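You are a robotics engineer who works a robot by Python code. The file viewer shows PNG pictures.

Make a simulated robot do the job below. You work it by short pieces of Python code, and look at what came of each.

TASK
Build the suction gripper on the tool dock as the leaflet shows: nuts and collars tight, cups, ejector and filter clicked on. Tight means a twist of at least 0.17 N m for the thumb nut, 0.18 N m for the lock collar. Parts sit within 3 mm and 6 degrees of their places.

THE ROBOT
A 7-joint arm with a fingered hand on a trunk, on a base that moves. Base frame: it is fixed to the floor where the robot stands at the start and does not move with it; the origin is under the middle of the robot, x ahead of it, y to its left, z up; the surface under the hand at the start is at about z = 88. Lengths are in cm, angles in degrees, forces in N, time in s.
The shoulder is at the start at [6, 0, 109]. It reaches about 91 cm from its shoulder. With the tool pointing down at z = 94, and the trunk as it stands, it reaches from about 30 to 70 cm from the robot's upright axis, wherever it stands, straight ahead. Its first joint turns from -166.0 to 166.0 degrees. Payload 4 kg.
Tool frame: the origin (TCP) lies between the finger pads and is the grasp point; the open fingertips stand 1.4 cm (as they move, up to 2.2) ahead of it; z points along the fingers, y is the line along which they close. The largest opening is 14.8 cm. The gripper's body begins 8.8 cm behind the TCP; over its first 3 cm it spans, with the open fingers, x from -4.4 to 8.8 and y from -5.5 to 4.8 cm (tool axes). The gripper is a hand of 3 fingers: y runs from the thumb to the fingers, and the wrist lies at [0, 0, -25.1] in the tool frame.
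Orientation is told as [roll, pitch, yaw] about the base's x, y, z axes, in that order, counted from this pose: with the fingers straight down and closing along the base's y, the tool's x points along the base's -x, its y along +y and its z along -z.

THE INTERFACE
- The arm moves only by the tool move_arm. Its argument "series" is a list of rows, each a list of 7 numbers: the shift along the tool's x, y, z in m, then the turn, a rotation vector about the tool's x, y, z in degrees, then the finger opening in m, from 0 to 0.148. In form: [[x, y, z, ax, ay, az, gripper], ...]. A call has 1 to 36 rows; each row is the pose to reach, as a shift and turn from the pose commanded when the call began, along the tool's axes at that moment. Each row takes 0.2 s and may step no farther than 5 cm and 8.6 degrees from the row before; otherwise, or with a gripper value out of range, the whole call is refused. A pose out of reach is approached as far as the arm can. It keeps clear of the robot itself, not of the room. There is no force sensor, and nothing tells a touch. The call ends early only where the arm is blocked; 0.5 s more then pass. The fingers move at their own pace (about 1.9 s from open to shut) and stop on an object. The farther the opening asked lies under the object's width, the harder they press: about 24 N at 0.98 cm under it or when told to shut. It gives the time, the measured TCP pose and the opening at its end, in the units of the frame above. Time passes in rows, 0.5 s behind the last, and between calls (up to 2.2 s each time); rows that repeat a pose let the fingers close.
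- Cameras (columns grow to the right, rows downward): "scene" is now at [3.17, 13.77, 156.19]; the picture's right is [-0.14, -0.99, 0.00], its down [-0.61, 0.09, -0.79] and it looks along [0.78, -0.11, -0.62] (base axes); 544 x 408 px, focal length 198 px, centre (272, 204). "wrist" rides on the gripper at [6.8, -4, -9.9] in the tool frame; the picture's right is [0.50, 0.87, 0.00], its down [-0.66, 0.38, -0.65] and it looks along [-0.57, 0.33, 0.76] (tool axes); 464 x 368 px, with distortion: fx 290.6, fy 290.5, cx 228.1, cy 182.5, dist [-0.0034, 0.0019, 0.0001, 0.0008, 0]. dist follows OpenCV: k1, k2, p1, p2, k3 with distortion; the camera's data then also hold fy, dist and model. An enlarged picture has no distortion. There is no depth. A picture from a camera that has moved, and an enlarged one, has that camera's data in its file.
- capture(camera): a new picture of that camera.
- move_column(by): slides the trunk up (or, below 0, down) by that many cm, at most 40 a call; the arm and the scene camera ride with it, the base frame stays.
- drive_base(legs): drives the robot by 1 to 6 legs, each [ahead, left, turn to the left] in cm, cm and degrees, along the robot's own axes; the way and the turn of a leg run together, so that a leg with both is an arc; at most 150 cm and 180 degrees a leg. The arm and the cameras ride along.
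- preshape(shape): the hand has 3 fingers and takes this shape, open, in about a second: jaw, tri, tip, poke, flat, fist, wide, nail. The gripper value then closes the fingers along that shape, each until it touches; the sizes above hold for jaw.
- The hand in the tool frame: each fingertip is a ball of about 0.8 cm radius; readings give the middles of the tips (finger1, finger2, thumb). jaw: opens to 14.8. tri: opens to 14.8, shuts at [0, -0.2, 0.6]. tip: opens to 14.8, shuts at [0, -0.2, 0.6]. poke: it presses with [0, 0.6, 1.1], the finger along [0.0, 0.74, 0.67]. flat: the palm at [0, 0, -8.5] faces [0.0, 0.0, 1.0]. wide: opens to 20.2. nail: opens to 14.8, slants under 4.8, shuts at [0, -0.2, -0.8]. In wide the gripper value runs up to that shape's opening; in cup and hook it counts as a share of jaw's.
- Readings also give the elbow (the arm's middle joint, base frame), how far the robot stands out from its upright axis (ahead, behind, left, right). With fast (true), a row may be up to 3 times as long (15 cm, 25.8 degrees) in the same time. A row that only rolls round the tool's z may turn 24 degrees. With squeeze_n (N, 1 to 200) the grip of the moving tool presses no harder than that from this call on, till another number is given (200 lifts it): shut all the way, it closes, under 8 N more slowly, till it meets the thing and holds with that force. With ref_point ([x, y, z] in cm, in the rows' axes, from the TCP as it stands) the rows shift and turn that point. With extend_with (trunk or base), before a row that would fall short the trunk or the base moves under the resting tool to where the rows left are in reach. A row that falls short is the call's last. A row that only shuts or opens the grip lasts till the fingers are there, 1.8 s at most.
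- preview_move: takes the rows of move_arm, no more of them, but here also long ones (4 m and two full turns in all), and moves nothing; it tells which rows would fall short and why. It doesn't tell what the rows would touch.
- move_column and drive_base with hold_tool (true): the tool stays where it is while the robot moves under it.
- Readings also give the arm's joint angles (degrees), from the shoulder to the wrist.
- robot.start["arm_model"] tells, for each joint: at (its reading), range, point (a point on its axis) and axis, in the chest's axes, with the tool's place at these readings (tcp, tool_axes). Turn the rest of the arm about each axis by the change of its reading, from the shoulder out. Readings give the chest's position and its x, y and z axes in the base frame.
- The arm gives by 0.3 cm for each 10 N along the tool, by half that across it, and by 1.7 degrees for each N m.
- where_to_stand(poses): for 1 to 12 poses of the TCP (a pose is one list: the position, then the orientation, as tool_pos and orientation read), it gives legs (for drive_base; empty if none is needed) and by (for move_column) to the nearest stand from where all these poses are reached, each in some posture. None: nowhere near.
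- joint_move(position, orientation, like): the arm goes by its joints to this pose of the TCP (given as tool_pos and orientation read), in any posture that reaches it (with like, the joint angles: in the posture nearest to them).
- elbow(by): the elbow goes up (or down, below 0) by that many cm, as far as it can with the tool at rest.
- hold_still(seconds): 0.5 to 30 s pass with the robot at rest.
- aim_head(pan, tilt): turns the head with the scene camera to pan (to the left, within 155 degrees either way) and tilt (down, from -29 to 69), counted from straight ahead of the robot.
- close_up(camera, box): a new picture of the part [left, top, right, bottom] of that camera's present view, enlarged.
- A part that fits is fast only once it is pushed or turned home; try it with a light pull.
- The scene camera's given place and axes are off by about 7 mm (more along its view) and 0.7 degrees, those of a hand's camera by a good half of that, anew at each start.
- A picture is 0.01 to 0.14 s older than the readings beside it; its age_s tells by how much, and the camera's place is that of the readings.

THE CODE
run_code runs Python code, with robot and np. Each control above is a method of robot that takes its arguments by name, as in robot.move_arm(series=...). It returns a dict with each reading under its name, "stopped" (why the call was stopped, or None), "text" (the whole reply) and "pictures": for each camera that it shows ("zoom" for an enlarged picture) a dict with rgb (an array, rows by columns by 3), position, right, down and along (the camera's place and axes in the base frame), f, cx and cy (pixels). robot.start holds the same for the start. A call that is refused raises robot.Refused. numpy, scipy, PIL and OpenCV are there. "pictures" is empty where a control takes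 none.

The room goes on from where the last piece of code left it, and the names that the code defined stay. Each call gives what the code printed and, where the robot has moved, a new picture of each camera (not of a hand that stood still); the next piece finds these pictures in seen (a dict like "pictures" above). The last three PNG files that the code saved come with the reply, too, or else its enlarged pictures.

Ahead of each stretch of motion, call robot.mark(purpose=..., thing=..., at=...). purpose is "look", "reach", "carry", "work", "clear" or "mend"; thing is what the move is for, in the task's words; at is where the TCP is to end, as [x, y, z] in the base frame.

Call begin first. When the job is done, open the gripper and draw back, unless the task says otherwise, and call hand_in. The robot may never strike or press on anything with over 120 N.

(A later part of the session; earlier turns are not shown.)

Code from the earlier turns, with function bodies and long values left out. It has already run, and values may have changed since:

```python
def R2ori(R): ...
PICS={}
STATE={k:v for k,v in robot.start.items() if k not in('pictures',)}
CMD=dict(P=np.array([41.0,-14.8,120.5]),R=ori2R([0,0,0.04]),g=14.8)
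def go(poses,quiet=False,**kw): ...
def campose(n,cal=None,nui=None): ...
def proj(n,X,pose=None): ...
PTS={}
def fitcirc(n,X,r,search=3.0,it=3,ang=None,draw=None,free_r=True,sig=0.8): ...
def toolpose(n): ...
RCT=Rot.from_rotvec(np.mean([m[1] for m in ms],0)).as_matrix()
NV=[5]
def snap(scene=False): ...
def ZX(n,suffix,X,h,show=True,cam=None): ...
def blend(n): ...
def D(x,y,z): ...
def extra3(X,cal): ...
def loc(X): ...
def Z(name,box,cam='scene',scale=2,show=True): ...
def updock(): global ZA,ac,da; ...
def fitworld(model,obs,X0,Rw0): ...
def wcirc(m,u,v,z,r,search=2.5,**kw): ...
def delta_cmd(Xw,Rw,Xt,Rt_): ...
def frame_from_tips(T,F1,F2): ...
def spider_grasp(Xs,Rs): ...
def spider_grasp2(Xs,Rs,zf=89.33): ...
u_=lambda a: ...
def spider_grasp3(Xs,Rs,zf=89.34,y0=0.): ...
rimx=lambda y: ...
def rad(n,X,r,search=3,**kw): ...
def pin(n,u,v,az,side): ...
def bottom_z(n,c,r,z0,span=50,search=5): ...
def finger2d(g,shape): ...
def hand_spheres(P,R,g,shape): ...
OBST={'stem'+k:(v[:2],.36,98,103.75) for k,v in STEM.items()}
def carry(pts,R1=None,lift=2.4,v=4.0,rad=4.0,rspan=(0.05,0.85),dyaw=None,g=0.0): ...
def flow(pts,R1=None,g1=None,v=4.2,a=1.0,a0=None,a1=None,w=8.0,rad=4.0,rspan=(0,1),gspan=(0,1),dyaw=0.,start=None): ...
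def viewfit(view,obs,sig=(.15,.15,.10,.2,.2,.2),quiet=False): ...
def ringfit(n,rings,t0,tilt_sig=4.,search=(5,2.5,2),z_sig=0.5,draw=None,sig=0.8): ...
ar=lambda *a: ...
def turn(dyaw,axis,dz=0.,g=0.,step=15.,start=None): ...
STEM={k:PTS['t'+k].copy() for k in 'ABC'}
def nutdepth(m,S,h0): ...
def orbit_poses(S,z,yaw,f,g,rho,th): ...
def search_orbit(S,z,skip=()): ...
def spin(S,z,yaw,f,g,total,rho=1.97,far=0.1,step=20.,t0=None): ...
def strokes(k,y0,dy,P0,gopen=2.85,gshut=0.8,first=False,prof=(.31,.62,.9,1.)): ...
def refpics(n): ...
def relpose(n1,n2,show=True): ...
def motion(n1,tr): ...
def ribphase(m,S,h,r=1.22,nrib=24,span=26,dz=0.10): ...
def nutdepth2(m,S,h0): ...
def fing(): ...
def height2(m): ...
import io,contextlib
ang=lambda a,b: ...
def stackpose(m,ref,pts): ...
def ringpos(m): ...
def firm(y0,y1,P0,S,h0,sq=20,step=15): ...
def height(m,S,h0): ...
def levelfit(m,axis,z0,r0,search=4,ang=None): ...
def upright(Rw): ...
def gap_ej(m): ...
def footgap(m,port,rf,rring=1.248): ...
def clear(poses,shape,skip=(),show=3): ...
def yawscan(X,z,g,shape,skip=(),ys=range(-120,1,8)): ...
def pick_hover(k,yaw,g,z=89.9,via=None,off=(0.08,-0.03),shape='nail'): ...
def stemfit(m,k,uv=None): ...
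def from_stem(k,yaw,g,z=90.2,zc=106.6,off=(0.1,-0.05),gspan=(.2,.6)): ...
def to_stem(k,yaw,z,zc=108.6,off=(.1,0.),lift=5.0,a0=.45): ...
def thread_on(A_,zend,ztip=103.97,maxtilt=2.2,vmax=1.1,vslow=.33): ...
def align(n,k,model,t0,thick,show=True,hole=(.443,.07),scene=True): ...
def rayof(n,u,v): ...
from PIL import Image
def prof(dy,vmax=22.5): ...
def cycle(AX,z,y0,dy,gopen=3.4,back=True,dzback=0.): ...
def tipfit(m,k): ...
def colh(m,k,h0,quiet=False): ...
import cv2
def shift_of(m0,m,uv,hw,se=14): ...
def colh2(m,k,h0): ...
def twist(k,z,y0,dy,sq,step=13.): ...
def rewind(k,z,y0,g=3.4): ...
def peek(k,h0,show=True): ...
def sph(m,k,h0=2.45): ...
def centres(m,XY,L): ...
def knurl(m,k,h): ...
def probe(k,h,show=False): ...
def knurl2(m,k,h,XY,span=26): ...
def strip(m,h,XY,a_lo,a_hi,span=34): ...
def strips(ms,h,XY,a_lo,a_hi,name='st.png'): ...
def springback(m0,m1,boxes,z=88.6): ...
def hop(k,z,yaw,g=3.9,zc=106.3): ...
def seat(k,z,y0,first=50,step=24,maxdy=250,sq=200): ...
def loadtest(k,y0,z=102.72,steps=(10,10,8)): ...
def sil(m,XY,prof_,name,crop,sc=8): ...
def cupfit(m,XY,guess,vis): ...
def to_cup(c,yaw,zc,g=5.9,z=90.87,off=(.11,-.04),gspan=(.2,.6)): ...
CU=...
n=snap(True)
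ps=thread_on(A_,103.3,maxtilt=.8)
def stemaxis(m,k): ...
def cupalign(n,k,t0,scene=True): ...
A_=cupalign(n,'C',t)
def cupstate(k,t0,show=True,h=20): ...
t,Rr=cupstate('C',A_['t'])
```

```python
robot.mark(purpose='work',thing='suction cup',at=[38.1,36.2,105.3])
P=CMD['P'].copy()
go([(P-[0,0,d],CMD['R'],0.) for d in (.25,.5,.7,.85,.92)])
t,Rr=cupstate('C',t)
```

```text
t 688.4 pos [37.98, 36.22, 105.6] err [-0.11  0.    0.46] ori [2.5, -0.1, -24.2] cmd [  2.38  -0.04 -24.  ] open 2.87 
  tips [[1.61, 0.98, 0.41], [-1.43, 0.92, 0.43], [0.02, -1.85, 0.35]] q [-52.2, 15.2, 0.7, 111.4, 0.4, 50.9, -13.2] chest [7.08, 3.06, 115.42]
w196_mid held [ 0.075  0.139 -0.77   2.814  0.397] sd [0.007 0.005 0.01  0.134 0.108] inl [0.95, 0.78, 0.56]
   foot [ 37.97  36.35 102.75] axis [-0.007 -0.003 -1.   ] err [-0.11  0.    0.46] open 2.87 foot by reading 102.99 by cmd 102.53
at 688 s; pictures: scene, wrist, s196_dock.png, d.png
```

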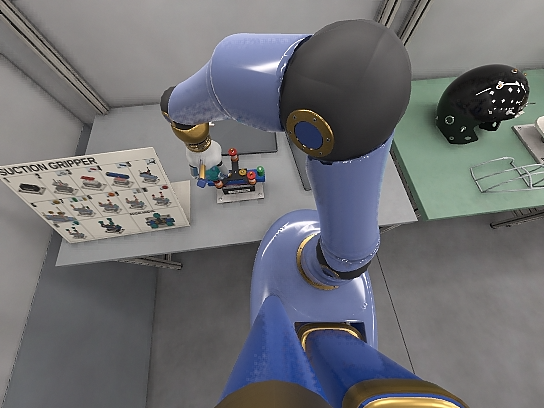

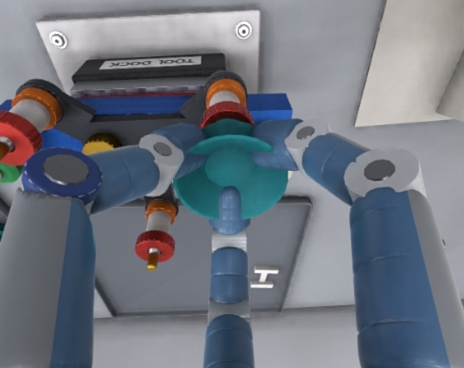

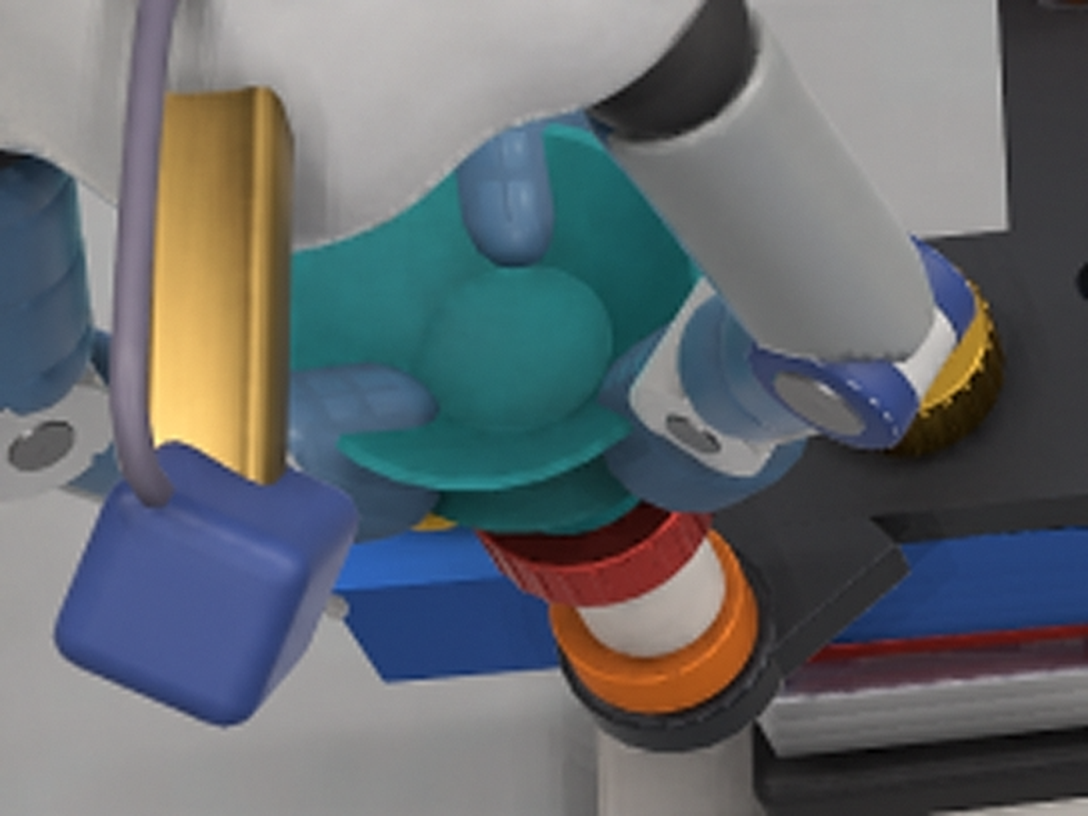

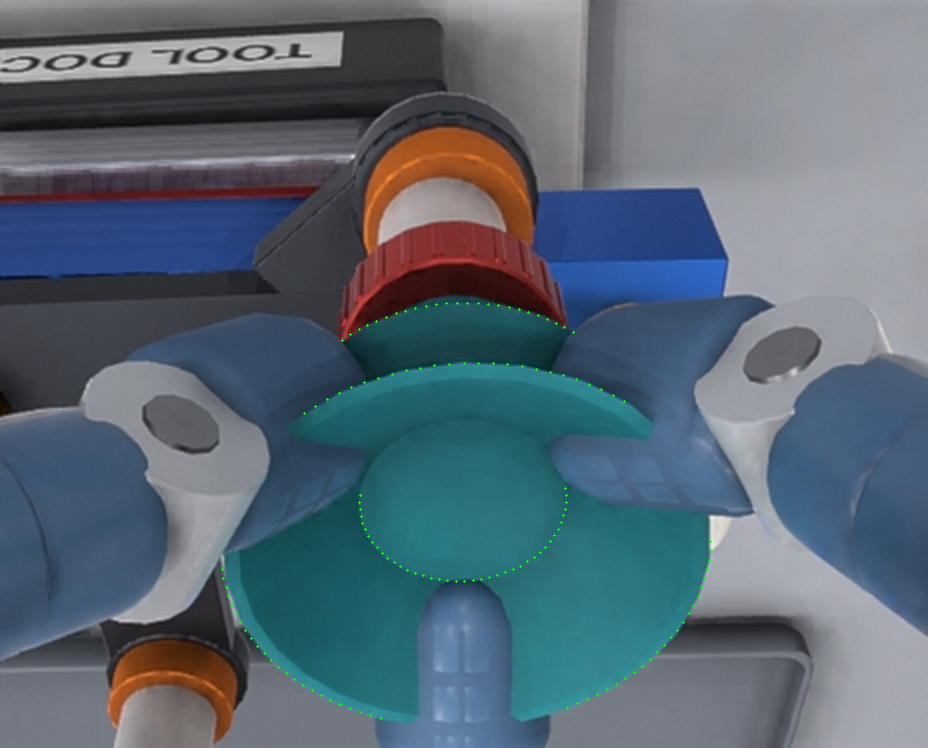

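```python
def cuph(m,k,f0,XY=None):
    S=STEM[k]; XY=S[:2] if XY is None else XY; C=campose(m)[0]; a0=np.degrees(np.arctan2(C[1]-S[1],C[0]-S[0])); F=a0+np.arange(-55,56,2.)
    b,rr,rms,s1=fitcirc(m,np.r_[XY,101.67],1.40,8,ang=F,free_r=False)
    c,rr,rms,s2=fitcirc(m,np.r_[b[:2],102.505],1.385,3.5,ang=F,free_r=False); ax=(b[:2]+c[:2])/2
    e=(C[:2]-ax); L=np.linalg.norm(e); e/=L; out=[]
    for r,hh,an in [(2.4,3.38,np.arange(-34,35,2.)),(1.08,2.4,np.arange(0,360,4.)),(1.97,1.65,np.r_[np.arange(-40,-14,2.),np.arange(16,41,2.)])]:
        f=f0
        for it in range(3):
            cc,rr,rms,s3=fitcirc(m,np.r_[ax,f+hh],r,7 if it==0 else 3,ang=a0+an,free_r=False); f=f-((cc[:2]-ax)@e)/(L/(C[2]-f-hh))
        out.append((round(f,2),round((cc[:2]-ax)@[-e[1],e[0]],2),round(s3,1)))
    print(m,'axis',b[:2].round(2),c[:2].round(2),'foot from rim/floor/fold (z,across,used)',[tuple(map(float,o)) for o in out]); return np.median([o[0] for o in out])
cuph('w195_mid','C',103.4); cuph('w196_mid','C',102.9); cuph('s195_dock','C',103.4); cuph('s196_dock','C',102.9)
for w in ('w194','w195','w196'):
    p=PICS[w]; Rc=p['Rg']@RCT.T; print(w,p['state']['tool_pos'],p['cmd']['P'].round(2))
```

```text
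w195_mid axis [37.98 36.41] [38.07 36.43] foot from rim/floor/fold (z,across,used) [(103.5, 0.01, 1.0), (103.41, 0.05, 0.6), (103.43, 0.03, 0.8)]
w196_mid axis [37.91 36.34] [37.99 36.36] foot from rim/floor/fold (z,across,used) [(102.84, -0.01, 1.0), (102.79, 0.01, 0.7), (102.82, -0.01, 0.8)]
s195_dock axis [37.91 36.43] [38.   36.48] foot from rim/floor/fold (z,across,used) [(103.48, 0.05, 0.7), (103.38, 0.05, 0.7), (103.51, -0.07, 0.5)]
s196_dock axis [37.92 36.44] [38.01 36.5 ] foot from rim/floor/fold (z,across,used) [(102.87, 0.02, 0.7), (102.82, 0.02, 0.7), (102.84, -0.01, 0.5)]
w194 [37.88, 36.58, 109.76] [ 38.    36.47 109.75]
w195 [37.99, 36.35, 106.14] [ 38.09  36.22 106.06]
w196 [37.98, 36.22, 105.6] [ 38.09  36.22 105.14]
at 688 s; pictures: none, as the robot has not moved
```

```python
P=CMD['P'].copy()
go([(np.r_[P[:2],z],CMD['R'],0.) for z in (105.45,105.7,105.88,105.95)])
t,Rr=cupstate('C',t,show=False); cuph('w%d_mid'%NV[0],'C',102.9); cuph('s%d_dock'%NV[0],'C',102.9)
```

```text
t 689.7 pos [38.09, 36.31, 105.83] err [-0.    0.09 -0.12] ori [2.3, -0.1, -24.2] cmd [  2.38  -0.04 -24.  ] open 2.74 
  tips [[1.63, 0.98, 0.53], [-1.7, 1.02, 0.59], [0.02, -1.85, 0.35]] q [-52.2, 15.0, 0.7, 111.1, 0.3, 51.6, -13.1] chest [7.18, 3.08, 115.41]
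w197_mid held [ 0.021  0.122 -0.654  3.114  1.202] sd [0.006 0.005 0.009 0.141 0.118] inl [0.93, 0.68, 0.72]
   foot [ 38.02  36.36 103.15] axis [-0.023 -0.004 -1.   ] err [-0.    0.09 -0.12] open 2.74 foot by reading 103.10 by cmd 103.22
w197_mid axis [38.14 36.39] [38.26 36.41] foot from rim/floor/fold (z,across,used) [(103.03, -0.0, 1.0), (102.98, 0.03, 0.6), (102.93, -0.0, 0.9)]
s197_dock axis [38.06 36.44] [38.17 36.5 ] foot from rim/floor/fold (z,across,used) [(102.98, 0.04, 0.8), (102.89, 0.03, 0.6), (102.89, 0.02, 0.4)]
at 690 s; pictures: scene, wrist, 1205_zoom.png, 1206_zoom.png
```

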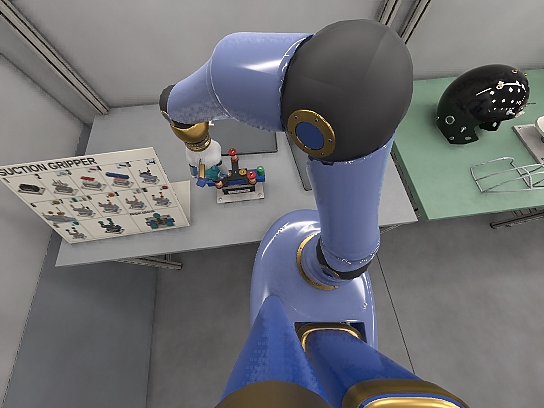

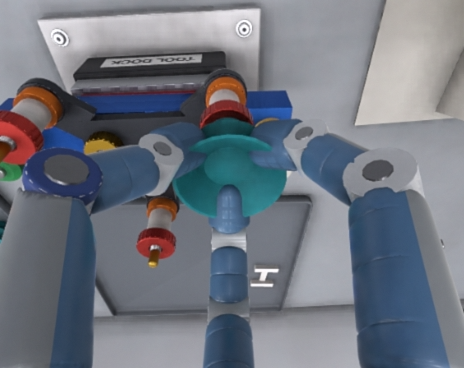

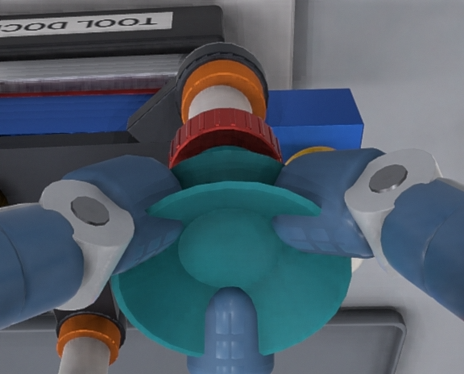

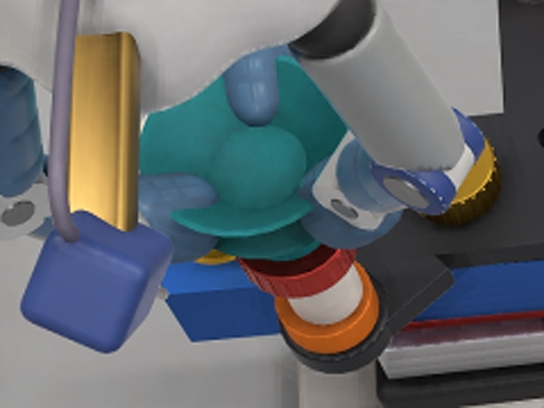

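```python
def moves(m0,m1,k):
    S=STEM[k]; C=campose(m0)[0]; e=(C-S)[:2]/np.linalg.norm((C-S)[:2]); out={}
    for nm,X,hw in [('dock',np.r_[D(-2.9,3.0,92.5)],(30,20)),('pad',np.r_[S[:2]+e*1.3,98.6],(30,14)),('collar',np.r_[S[:2]+e*1.4,102.0],(26,10)),('lip',np.r_[S[:2]+e*2.4,106.15],(24,10))]:
        try: uv=np.array(proj(m0,X)).ravel(); d,sc=shift_of(m0,m1,uv,hw,se=14); out[nm]=(d.round(1).tolist(),round(sc,2))
        except Exception as ex: out[nm]='?'
    print(m0,m1,out)
moves('s196_dock','s197_dock','C'); moves('s195_dock','s196_dock','C')
a=np.asarray(PICS['s196_dock']['rgb'],np.uint8); b=np.asarray(PICS['s197_dock']['rgb'],np.uint8)
g=lambda x:cv2.cvtColor(x,cv2.COLOR_RGB2GRAY)
Image.fromarray(np.dstack([g(a),g(b),g(b)])).resize((1088,816),Image.LANCZOS).save('diff.png')
```

```text
s196_dock s197_dock {'dock': '?', 'pad': ([-1.1, -2.4], 0.98), 'collar': ([-0.2, -5.1], 0.99), 'lip': ([-1.6, -7.9], 0.98)}
s195_dock s196_dock {'dock': '?', 'pad': ([-0.3, -0.3], 0.99), 'collar': ([-0.9, -0.0], 1.0), 'lip': ([3.2, 11.9], 0.87)}
at 690 s; pictures: diff.png
```

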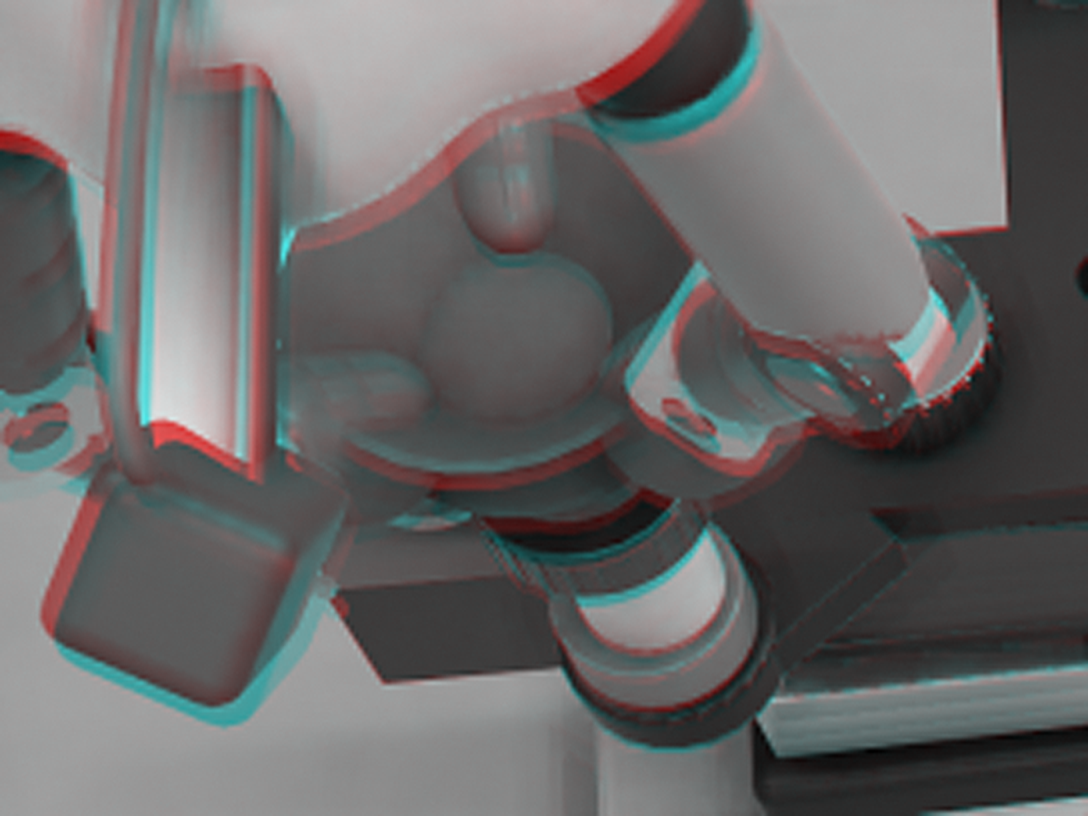

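```python
P=CMD['P'].copy(); OBST['cupC']=(STEM['C'][:2].copy(),2.4,104.3,106.2)
robot.mark(purpose='clear',thing='suction cup',at=[38.1,36.2,108.6])
go([(np.r_[P[:2],z],CMD['R'],0.) for z in (105.7,105.5)]+[(np.r_[P[:2],105.5],CMD['R'],6.0)],quiet=True)
X=PTS['cup3']; robot.mark(purpose='reach',thing='suction cup',at=[X[0],X[1],91.15])
ps=to_cup('cup3',-48,109.0,g=5.9,z=91.15,off=(.08,0.)); print(len(ps),clear(ps,'jaw',show=5))
assert min(c[1][0] for c in clear(ps,'jaw',show=5))>.15
go(ps)
n=snap(True); blend(n); Z(n+'_mid',[120,70,340,244.5],'wrist',show=False); ZX('s'+n[1:],'dock',STEM['C'],20)
t,Rr=ringfit(n+'_mid',CU,np.array([0,0,-.65]),search=(14,6,2.5,2),z_sig=.2,draw='d.png'); cuph('s'+n[1:]+'_dock','C',102.8)
```

```text
24 [('cupC', (0.24, 0)), ('cup3', (0.44, 21)), ('rimR', (0.82, 23)), ('rimN', (1.6, 23)), ('stemC', (2.6, 0))]
t 696.7 pos [52.41, -20.41, 91.18] err [-0.24  0.    0.03] ori [0.1, -0.1, -47.9] cmd [  0.   0. -48.] open 5.91 
  tips [[3.29, 1.89, 0.52], [-3.14, 1.77, 0.56], [0.02, -3.81, 0.58]] q [12.0, 40.2, -24.3, 105.3, 24.6, 39.6, -92.5] chest [6.94, 3.16, 115.47]
w198 tool [ 52.557 -20.38   91.186] -cmd [-0.096  0.033  0.036] rot [-0.072 -0.175  0.096]
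w198_mid held [-0.02   0.038 -0.636  0.287  0.346] sd [0.006 0.005 0.009 0.139 0.115] inl [0.95, 0.85, 1.0]
s198_dock axis [37.81 36.4 ] [37.89 36.46] foot from rim/floor/fold (z,across,used) [(102.86, 0.01, 1.0), (102.82, 0.01, 0.9), (102.82, 0.0, 0.8)]
at 697 s; pictures: scene, wrist, s198_dock.png, d.png
```

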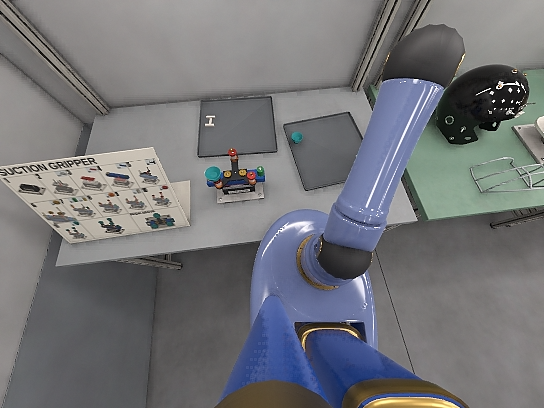

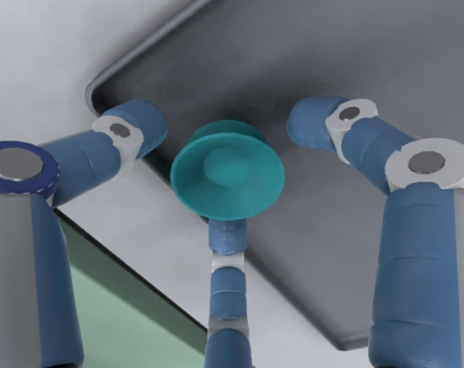

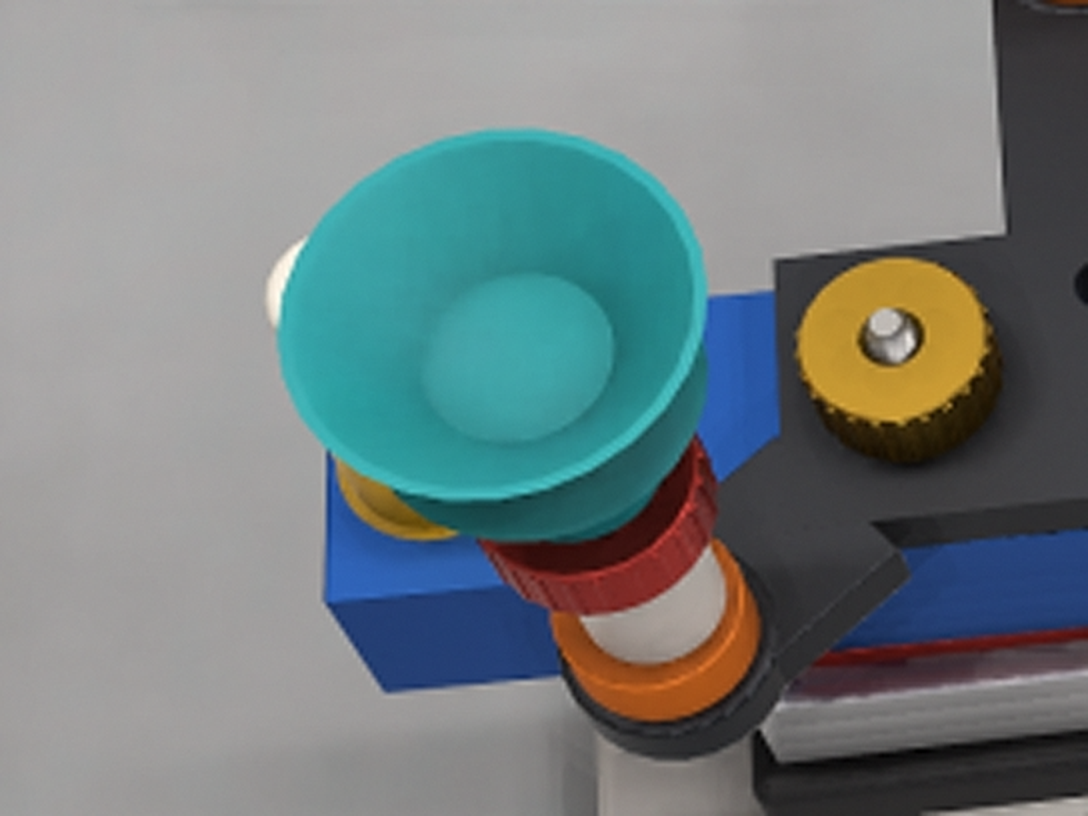

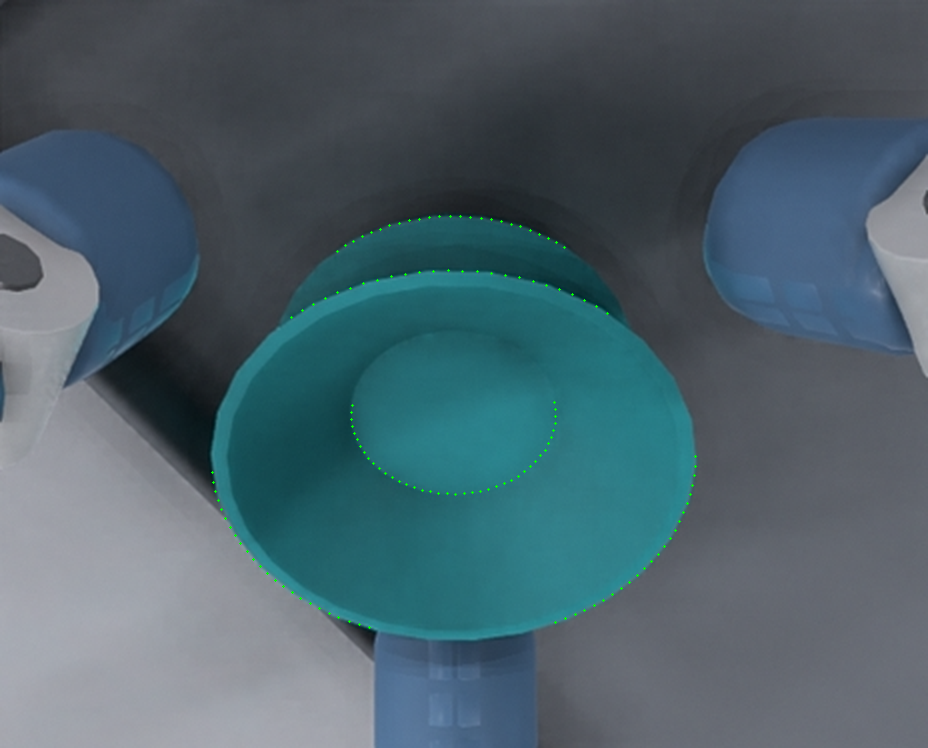

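```python
go([(CMD['P'].copy(),CMD['R'],0.)],squeeze_n=10); 
n=snap(); blend(n); Z(n+'_mid',[120,70,340,244.5],'wrist',show=False); t,Rr=ringfit(n+'_mid',CU,t,search=(14,6,2.5,2),z_sig=.3)
assert STATE['opening']>2.5 and np.linalg.norm(t[:2])<.35
OBST.pop('cup3')
robot.mark(purpose='carry',thing='suction cup',at=[39.4,25.1,105.5])
ps=to_stem('B',-48,109.9,off=(.1,-.13),lift=8,zc=110.7); print(len(ps),clear(ps[3:],'jaw'))
go(ps)
n=snap(True); blend(n); Z(n+'_mid',[120,50,340,224.5],'wrist',show=False); ZX('s'+n[1:],'dock',STEM['B']+[0,0,2],22)
A_=cupalign(n,'B',t)
```

```text
t 698.6 pos [52.42, -20.4, 91.22] err [-0.23  0.01  0.07] ori [0.1, -0.1, -47.9] cmd [  0.   0. -48.] open 3.01 
  tips [[2.01, 1.17, 0.52], [-2.07, 1.19, 0.62], [0.0, -2.19, 0.61]] q [12.0, 40.2, -24.3, 105.3, 24.6, 39.6, -92.5] chest [6.94, 3.16, 115.47]
w199 tool [ 52.559 -20.371  91.218] -cmd [-0.094  0.042  0.068] rot [-0.076 -0.187  0.092]
w199_mid held [-0.052  0.288 -0.627  2.184  0.469] sd [0.007 0.005 0.01  0.146 0.116] inl [0.97, 0.83, 0.92]
21 [('stemB', (4.49, 17)), ('rimR', (4.5, 0)), ('rimN', (5.76, 0))]
t 703.3 pos [39.22, 25.17, 109.93] err [-0.16  0.1   0.03] ori [0.1, -0.1, -48.0] cmd [  0.   0. -48.] open 3.01 
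  tips [[1.88, 1.21, 0.61], [-2.1, 1.22, 0.49], [0.05, -2.14, 0.59]] q [-39.5, 2.1, 0.5, 119.7, 0.0, 58.2, -2.0] chest [6.94, 3.18, 115.47]
w200 tool [ 39.21   25.203 109.973] -cmd [-0.166  0.13   0.073] rot [-0.023 -0.014 -0.099]
w200_mid held [-0.092  0.35  -0.582  2.775 -0.274] sd [0.006 0.005 0.009 0.133 0.111] inl [1.0, 0.78, 0.6]
w200_mid tip [39.25 25.15] 0.71 collar [39.377 25.081] 0.9 bottom [39.328 25.101] 0.76
s200_dock tip [39.32  25.117] 0.97 collar [39.323 25.11 ] 0.74 bottom [39.292 25.113] 0.9
scene: stem-floor [-0.238 -0.175] r 1.08 used 0.72 wrist [-0.258 -0.159]
foot [ 39.509  25.173 107.132] axis [-0.032 -0.036 -0.999] d [-0.174 -0.078] tool-cmd [-0.08  0.06  0.03]
at 703 s; pictures: scene, wrist, s200_dock.png, d.png
```

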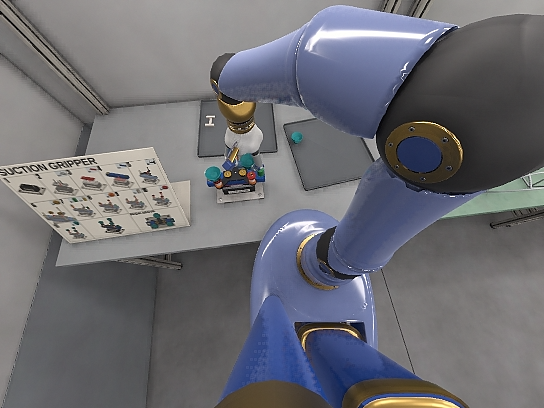

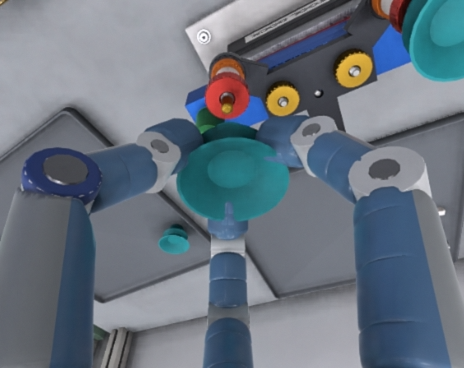

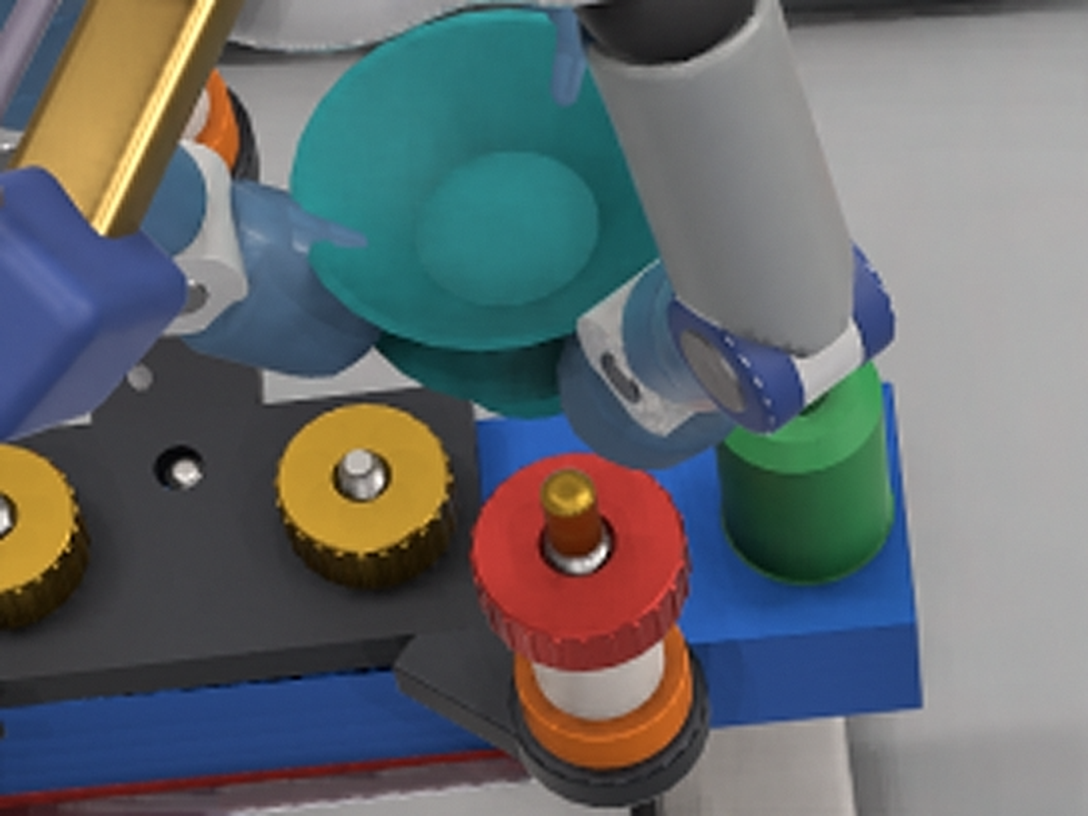

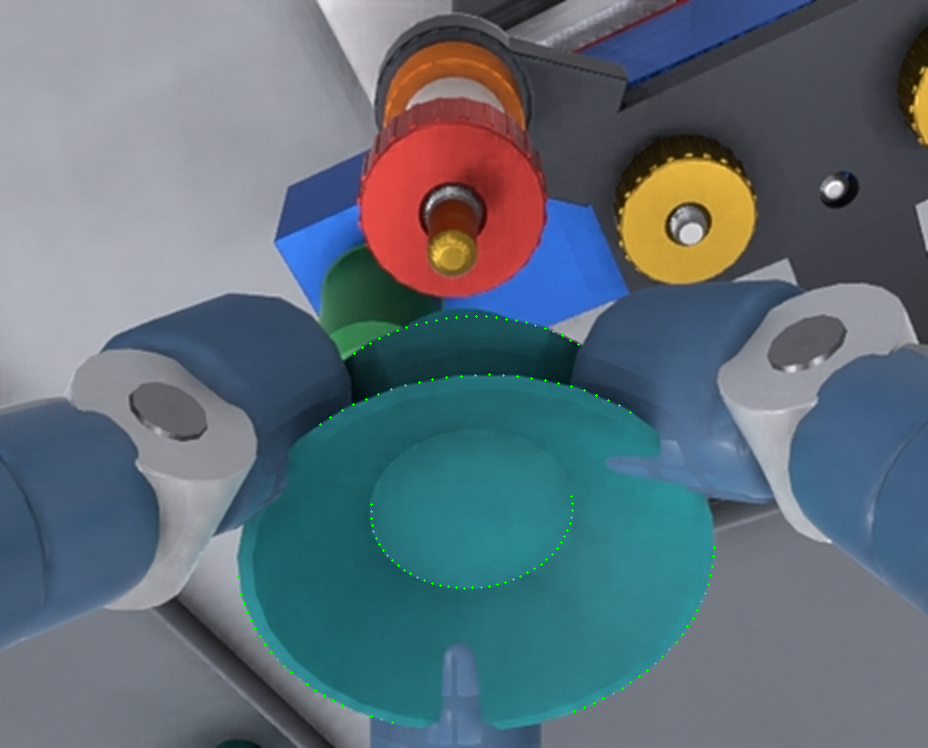

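```python
ps=thread_on(A_,103.35,maxtilt=.8); print(R2ori(ps[-1][1]),clear(ps,'jaw'))
go(ps)
t,Rr=cupstate('B',A_['t'],show=False); f=cuph('w%d_mid'%NV[0],'B',103.4)
assert f<103.62 and STATE['tool_pos'][2]-CMD['P'][2]<.25
robot.mark(purpose='work',thing='suction cup',at=[39.2,24.9,105.3])
P=CMD['P'].copy(); zt=102.43+t[2]+3.38; dd=P[2]-zt; print('press',dd)
go([(P-[0,0,dd*d],CMD['R'],0.) for d in (.27,.54,.76,.92,1.)],squeeze_n=12)
t,Rr=cupstate('B',t); cuph('w%d_mid'%NV[0],'B',102.85); cuph('s%d_dock'%NV[0],'B',102.85)
```

```text
[  2.744   0.314 -47.992] [('stemB', (0.72, 7)), ('coB', (2.06, 7)), ('spB', (3.15, 7))]
t 705.4 pos [39.12, 25.01, 106.06] err [ 0.01  0.11 -0.05] ori [2.8, 0.2, -48.0] cmd [  2.74   0.31 -47.99] open 2.77 
  tips [[1.73, 0.93, 0.47], [-1.64, 1.02, 0.34], [-0.06, -1.84, 0.45]] q [-39.2, 3.1, 0.7, 126.3, 0.5, 47.8, -2.5] chest [6.94, 3.17, 115.47]
w201_mid held [ 0.007  0.282 -0.711  2.882 -1.303] sd [0.006 0.005 0.009 0.122 0.115] inl [1.0, 0.78, 0.52]
   foot [ 39.32  25.08 103.47] axis [ 0.011 -0.014 -1.   ] err [ 0.01  0.11 -0.05] open 2.77 foot by reading 103.39 by cmd 103.44
w201_mid axis [39.34 25.06] [39.43 25.04] foot from rim/floor/fold (z,across,used) [(103.26, -0.06, 1.0), (103.36, -0.01, 0.5), (103.27, -0.05, 0.7)]
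press 1.007864721271389
t 706.8 pos [39.08, 25.08, 105.48] err [-0.03  0.18  0.38] ori [3.0, 0.3, -48.1] cmd [  2.74   0.31 -47.99] open 2.71 
  tips [[1.49, 1.05, 0.37], [-1.64, 1.02, 0.34], [0.02, -1.62, 0.4]] q [-39.1, 3.7, 0.7, 127.0, 0.5, 46.4, -2.6] chest [6.91, 3.14, 115.48]
w202_mid held [-0.059  0.332 -0.792  3.223 -0.164] sd [0.007 0.005 0.01  0.136 0.122] inl [0.99, 0.66, 0.56]
   foot [ 39.36  25.12 102.76] axis [-0.005 -0.001 -1.   ] err [-0.03  0.18  0.38] open 2.71 foot by reading 102.89 by cmd 102.51
w202_mid axis [39.29 25.14] [39.38 25.12] foot from rim/floor/fold (z,across,used) [(102.83, -0.01, 1.0), (102.8, 0.01, 0.7), (102.81, -0.01, 0.6)]
s202_dock axis [39.28 25.12] [39.37 25.14] foot from rim/floor/fold (z,across,used) [(102.86, 0.01, 0.7), (102.82, 0.02, 0.7), (102.89, -0.06, 0.7)]
at 707 s; pictures: scene, wrist, s202_dock.png, d.png
```

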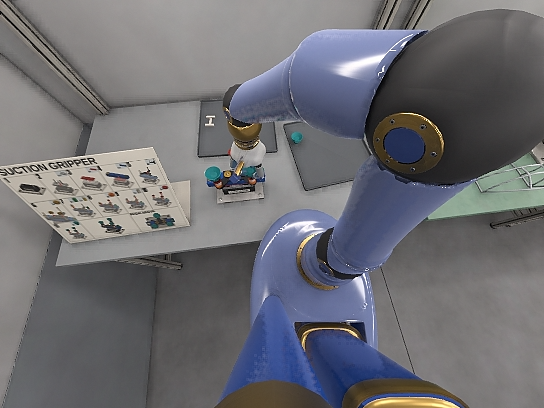

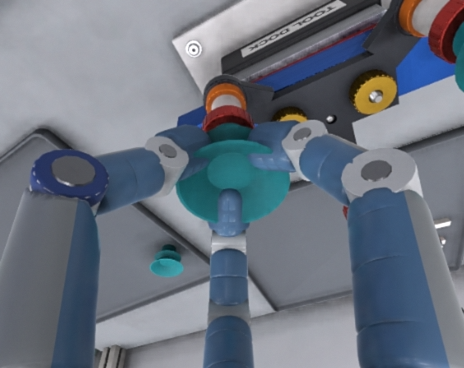

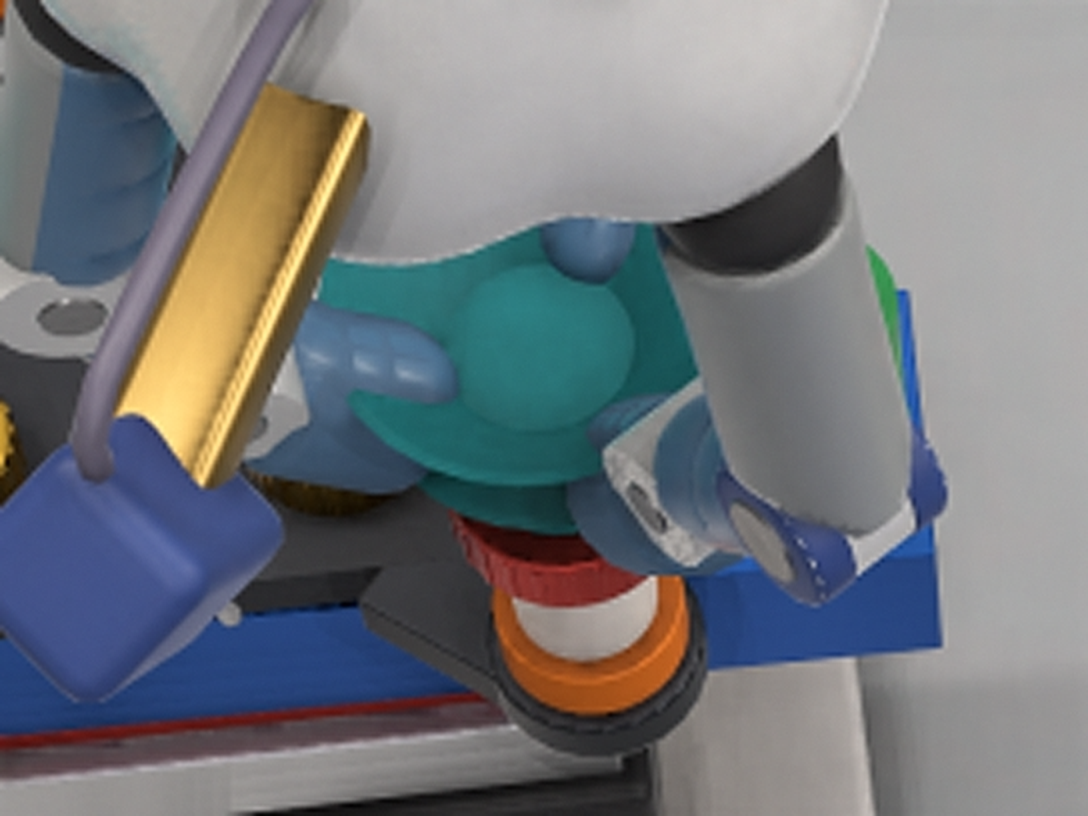

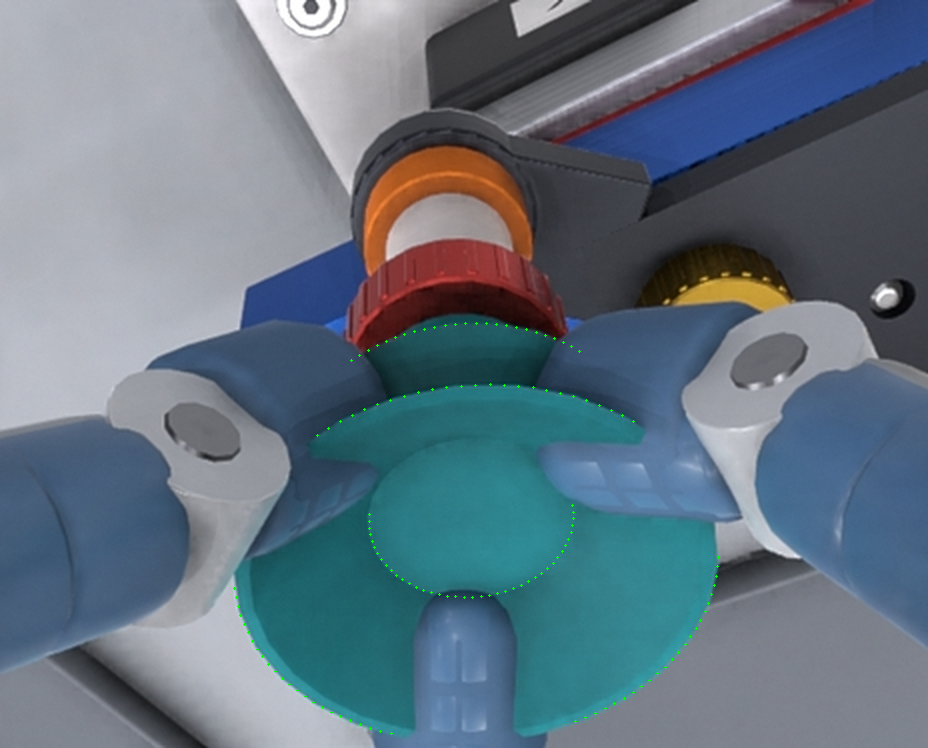

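```python
P=CMD['P'].copy(); sp='s%d_dock'%NV[0]
go([(np.r_[P[:2],z],CMD['R'],0.) for z in (105.42,105.66,105.83,105.9)])
t,Rr=cupstate('B',t,show=False); cuph('w%d_mid'%NV[0],'B',102.9); cuph('s%d_dock'%NV[0],'B',102.9); moves(sp,'s%d_dock'%NV[0],'B')
def diffpic(m0,m1):
    g=lambda m:cv2.cvtColor(np.asarray(PICS[m]['rgb'],np.uint8),cv2.COLOR_RGB2GRAY)
    Image.fromarray(np.dstack([g(m0),g(m1),g(m1)])).resize((1088,816),Image.LANCZOS).save('diff.png')
diffpic(sp,'s%d_dock'%NV[0])
```

```text
t 707.9 pos [39.13, 24.94, 105.75] err [ 0.02  0.04 -0.15] ori [2.9, 0.3, -48.0] cmd [  2.74   0.31 -47.99] open 2.56 
  tips [[1.6, 1.01, 0.6], [-1.72, 0.99, 0.39], [0.02, -1.62, 0.4]] q [-39.1, 3.5, 0.8, 126.6, 0.6, 47.1, -2.6] chest [6.97, 3.21, 115.46]
w203_mid held [-0.033  0.342 -0.691  3.465 -0.52 ] sd [0.007 0.005 0.01  0.14  0.119] inl [0.97, 0.76, 0.52]
   foot [ 39.36  25.08 103.17] axis [-0.006 -0.01  -1.   ] err [ 0.02  0.04 -0.15] open 2.56 foot by reading 103.06 by cmd 103.21
w203_mid axis [39.25 25.21] [39.15 25.22] foot from rim/floor/fold (z,across,used) [(102.87, 0.03, 0.7), (102.7, -0.02, 0.2), (102.91, 0.11, 0.4)]
s203_dock axis [39.38 25.2 ] [39.48 25.21] foot from rim/floor/fold (z,across,used) [(102.9, -0.06, 0.7), (102.83, -0.01, 0.6), (102.85, -0.04, 0.5)]
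s202_dock s203_dock {'dock': '?', 'pad': ([-1.2, -3.2], 0.98), 'collar': ([-1.6, -3.7], 0.99), 'lip': ([-2.9, -4.5], 0.97)}
at 708 s; pictures: scene, wrist, diff.png
```

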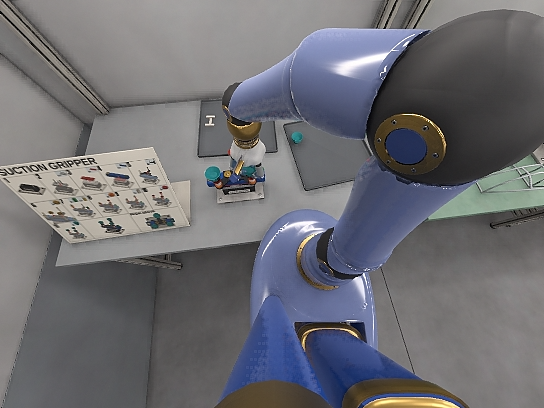

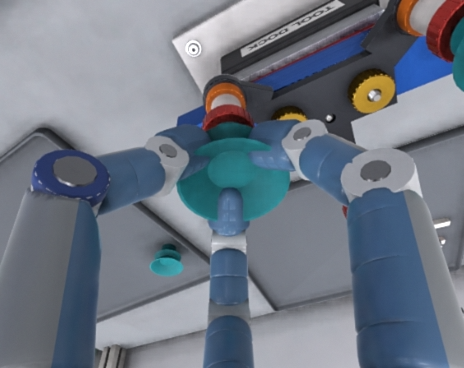

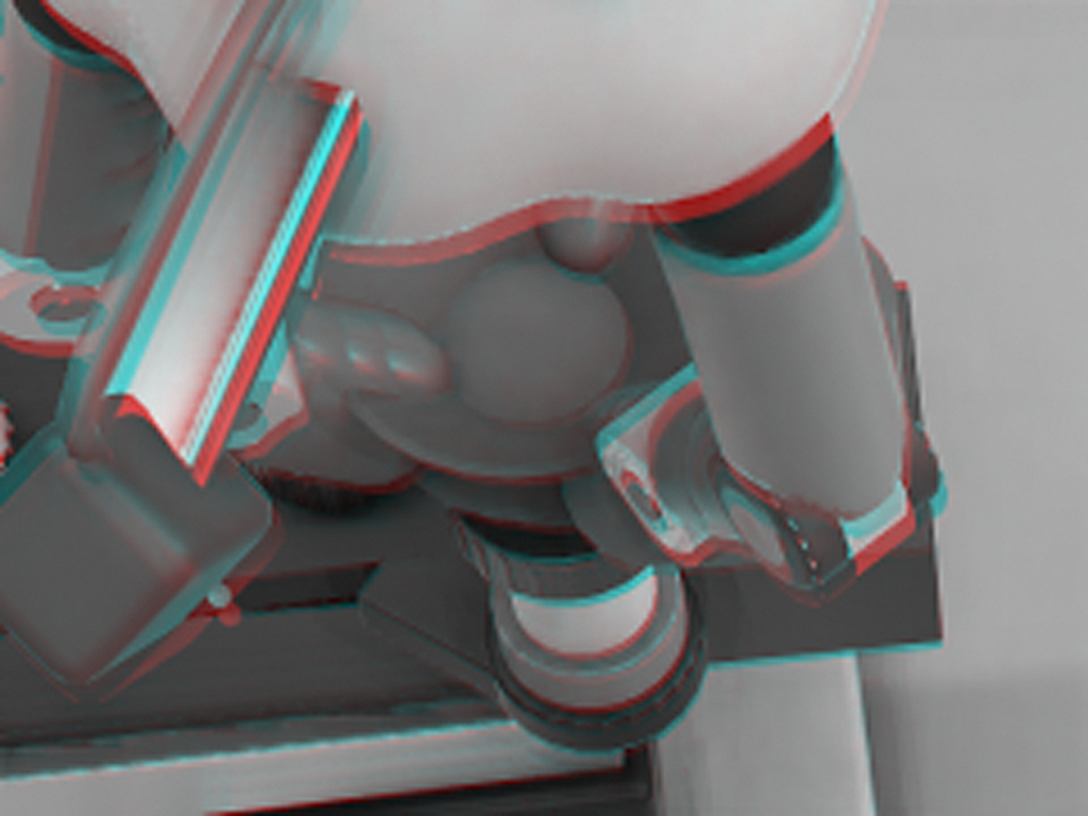

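```python
P=CMD['P'].copy(); OBST['cupB']=(STEM['B'][:2].copy(),2.4,104.3,106.2)
robot.mark(purpose='clear',thing='suction cup',at=[39.2,25.0,108.6])
go([(np.r_[P[:2],z],CMD['R'],0.) for z in (105.65,105.45)]+[(np.r_[P[:2],105.45],CMD['R'],6.3)],quiet=True)
X=PTS['cup1']; robot.mark(purpose='reach',thing='suction cup',at=[X[0],X[1],91.15])
ps=to_cup('cup1',-104,109.0,g=5.9,z=91.15,off=(.1,0.)); cl=clear(ps,'jaw',show=5); print(len(ps),cl)
assert min(c[1][0] for c in cl)>.12
go(ps)
n=snap(True); blend(n); Z(n+'_mid',[120,70,340,244.5],'wrist',show=False); ZX('s'+n[1:],'dock',STEM['B'],20,show=False); ZX('s'+n[1:],'low',D(-1,0,95),32)
t,Rr=ringfit(n+'_mid',CU,np.array([0,0,-.65]),search=(14,6,2.5,2),z_sig=.2,draw='d.png'); cuph('s'+n[1:]+'_dock','B',102.8)
```

```text
18 [('cup1', (0.4, 15)), ('cupB', (0.45, 0)), ('rimL', (0.59, 17)), ('stemB', (2.78, 0)), ('coB', (2.82, 0))]
t 713.8 pos [64.21, 7.92, 91.12] err [-0.06  0.03 -0.03] ori [-0.1, 0.1, -103.8] cmd [   0.    0. -104.] open 5.92 
  tips [[3.24, 1.91, 0.63], [-3.31, 1.88, 0.55], [-0.02, -3.76, 0.63]] q [-17.6, 45.7, -17.7, 91.5, 17.9, 45.7, 6.2] chest [7.02, 3.09, 115.32]
w204 tool [64.185  8.017 91.303] -cmd [-0.082  0.131  0.153] rot [ 0.129 -0.009  0.194]
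w204_mid held [-0.056  0.073 -0.624  0.082  0.003] sd [0.006 0.005 0.009 0.155 0.115] inl [0.95, 0.85, 0.92]
s204_dock axis [39.3 25.1] [39.4  25.13] foot from rim/floor/fold (z,across,used) [(102.86, 0.01, 1.0), (102.82, 0.01, 0.9), (102.83, 0.01, 1.0)]
at 714 s; pictures: scene, wrist, s204_low.png, d.png
```

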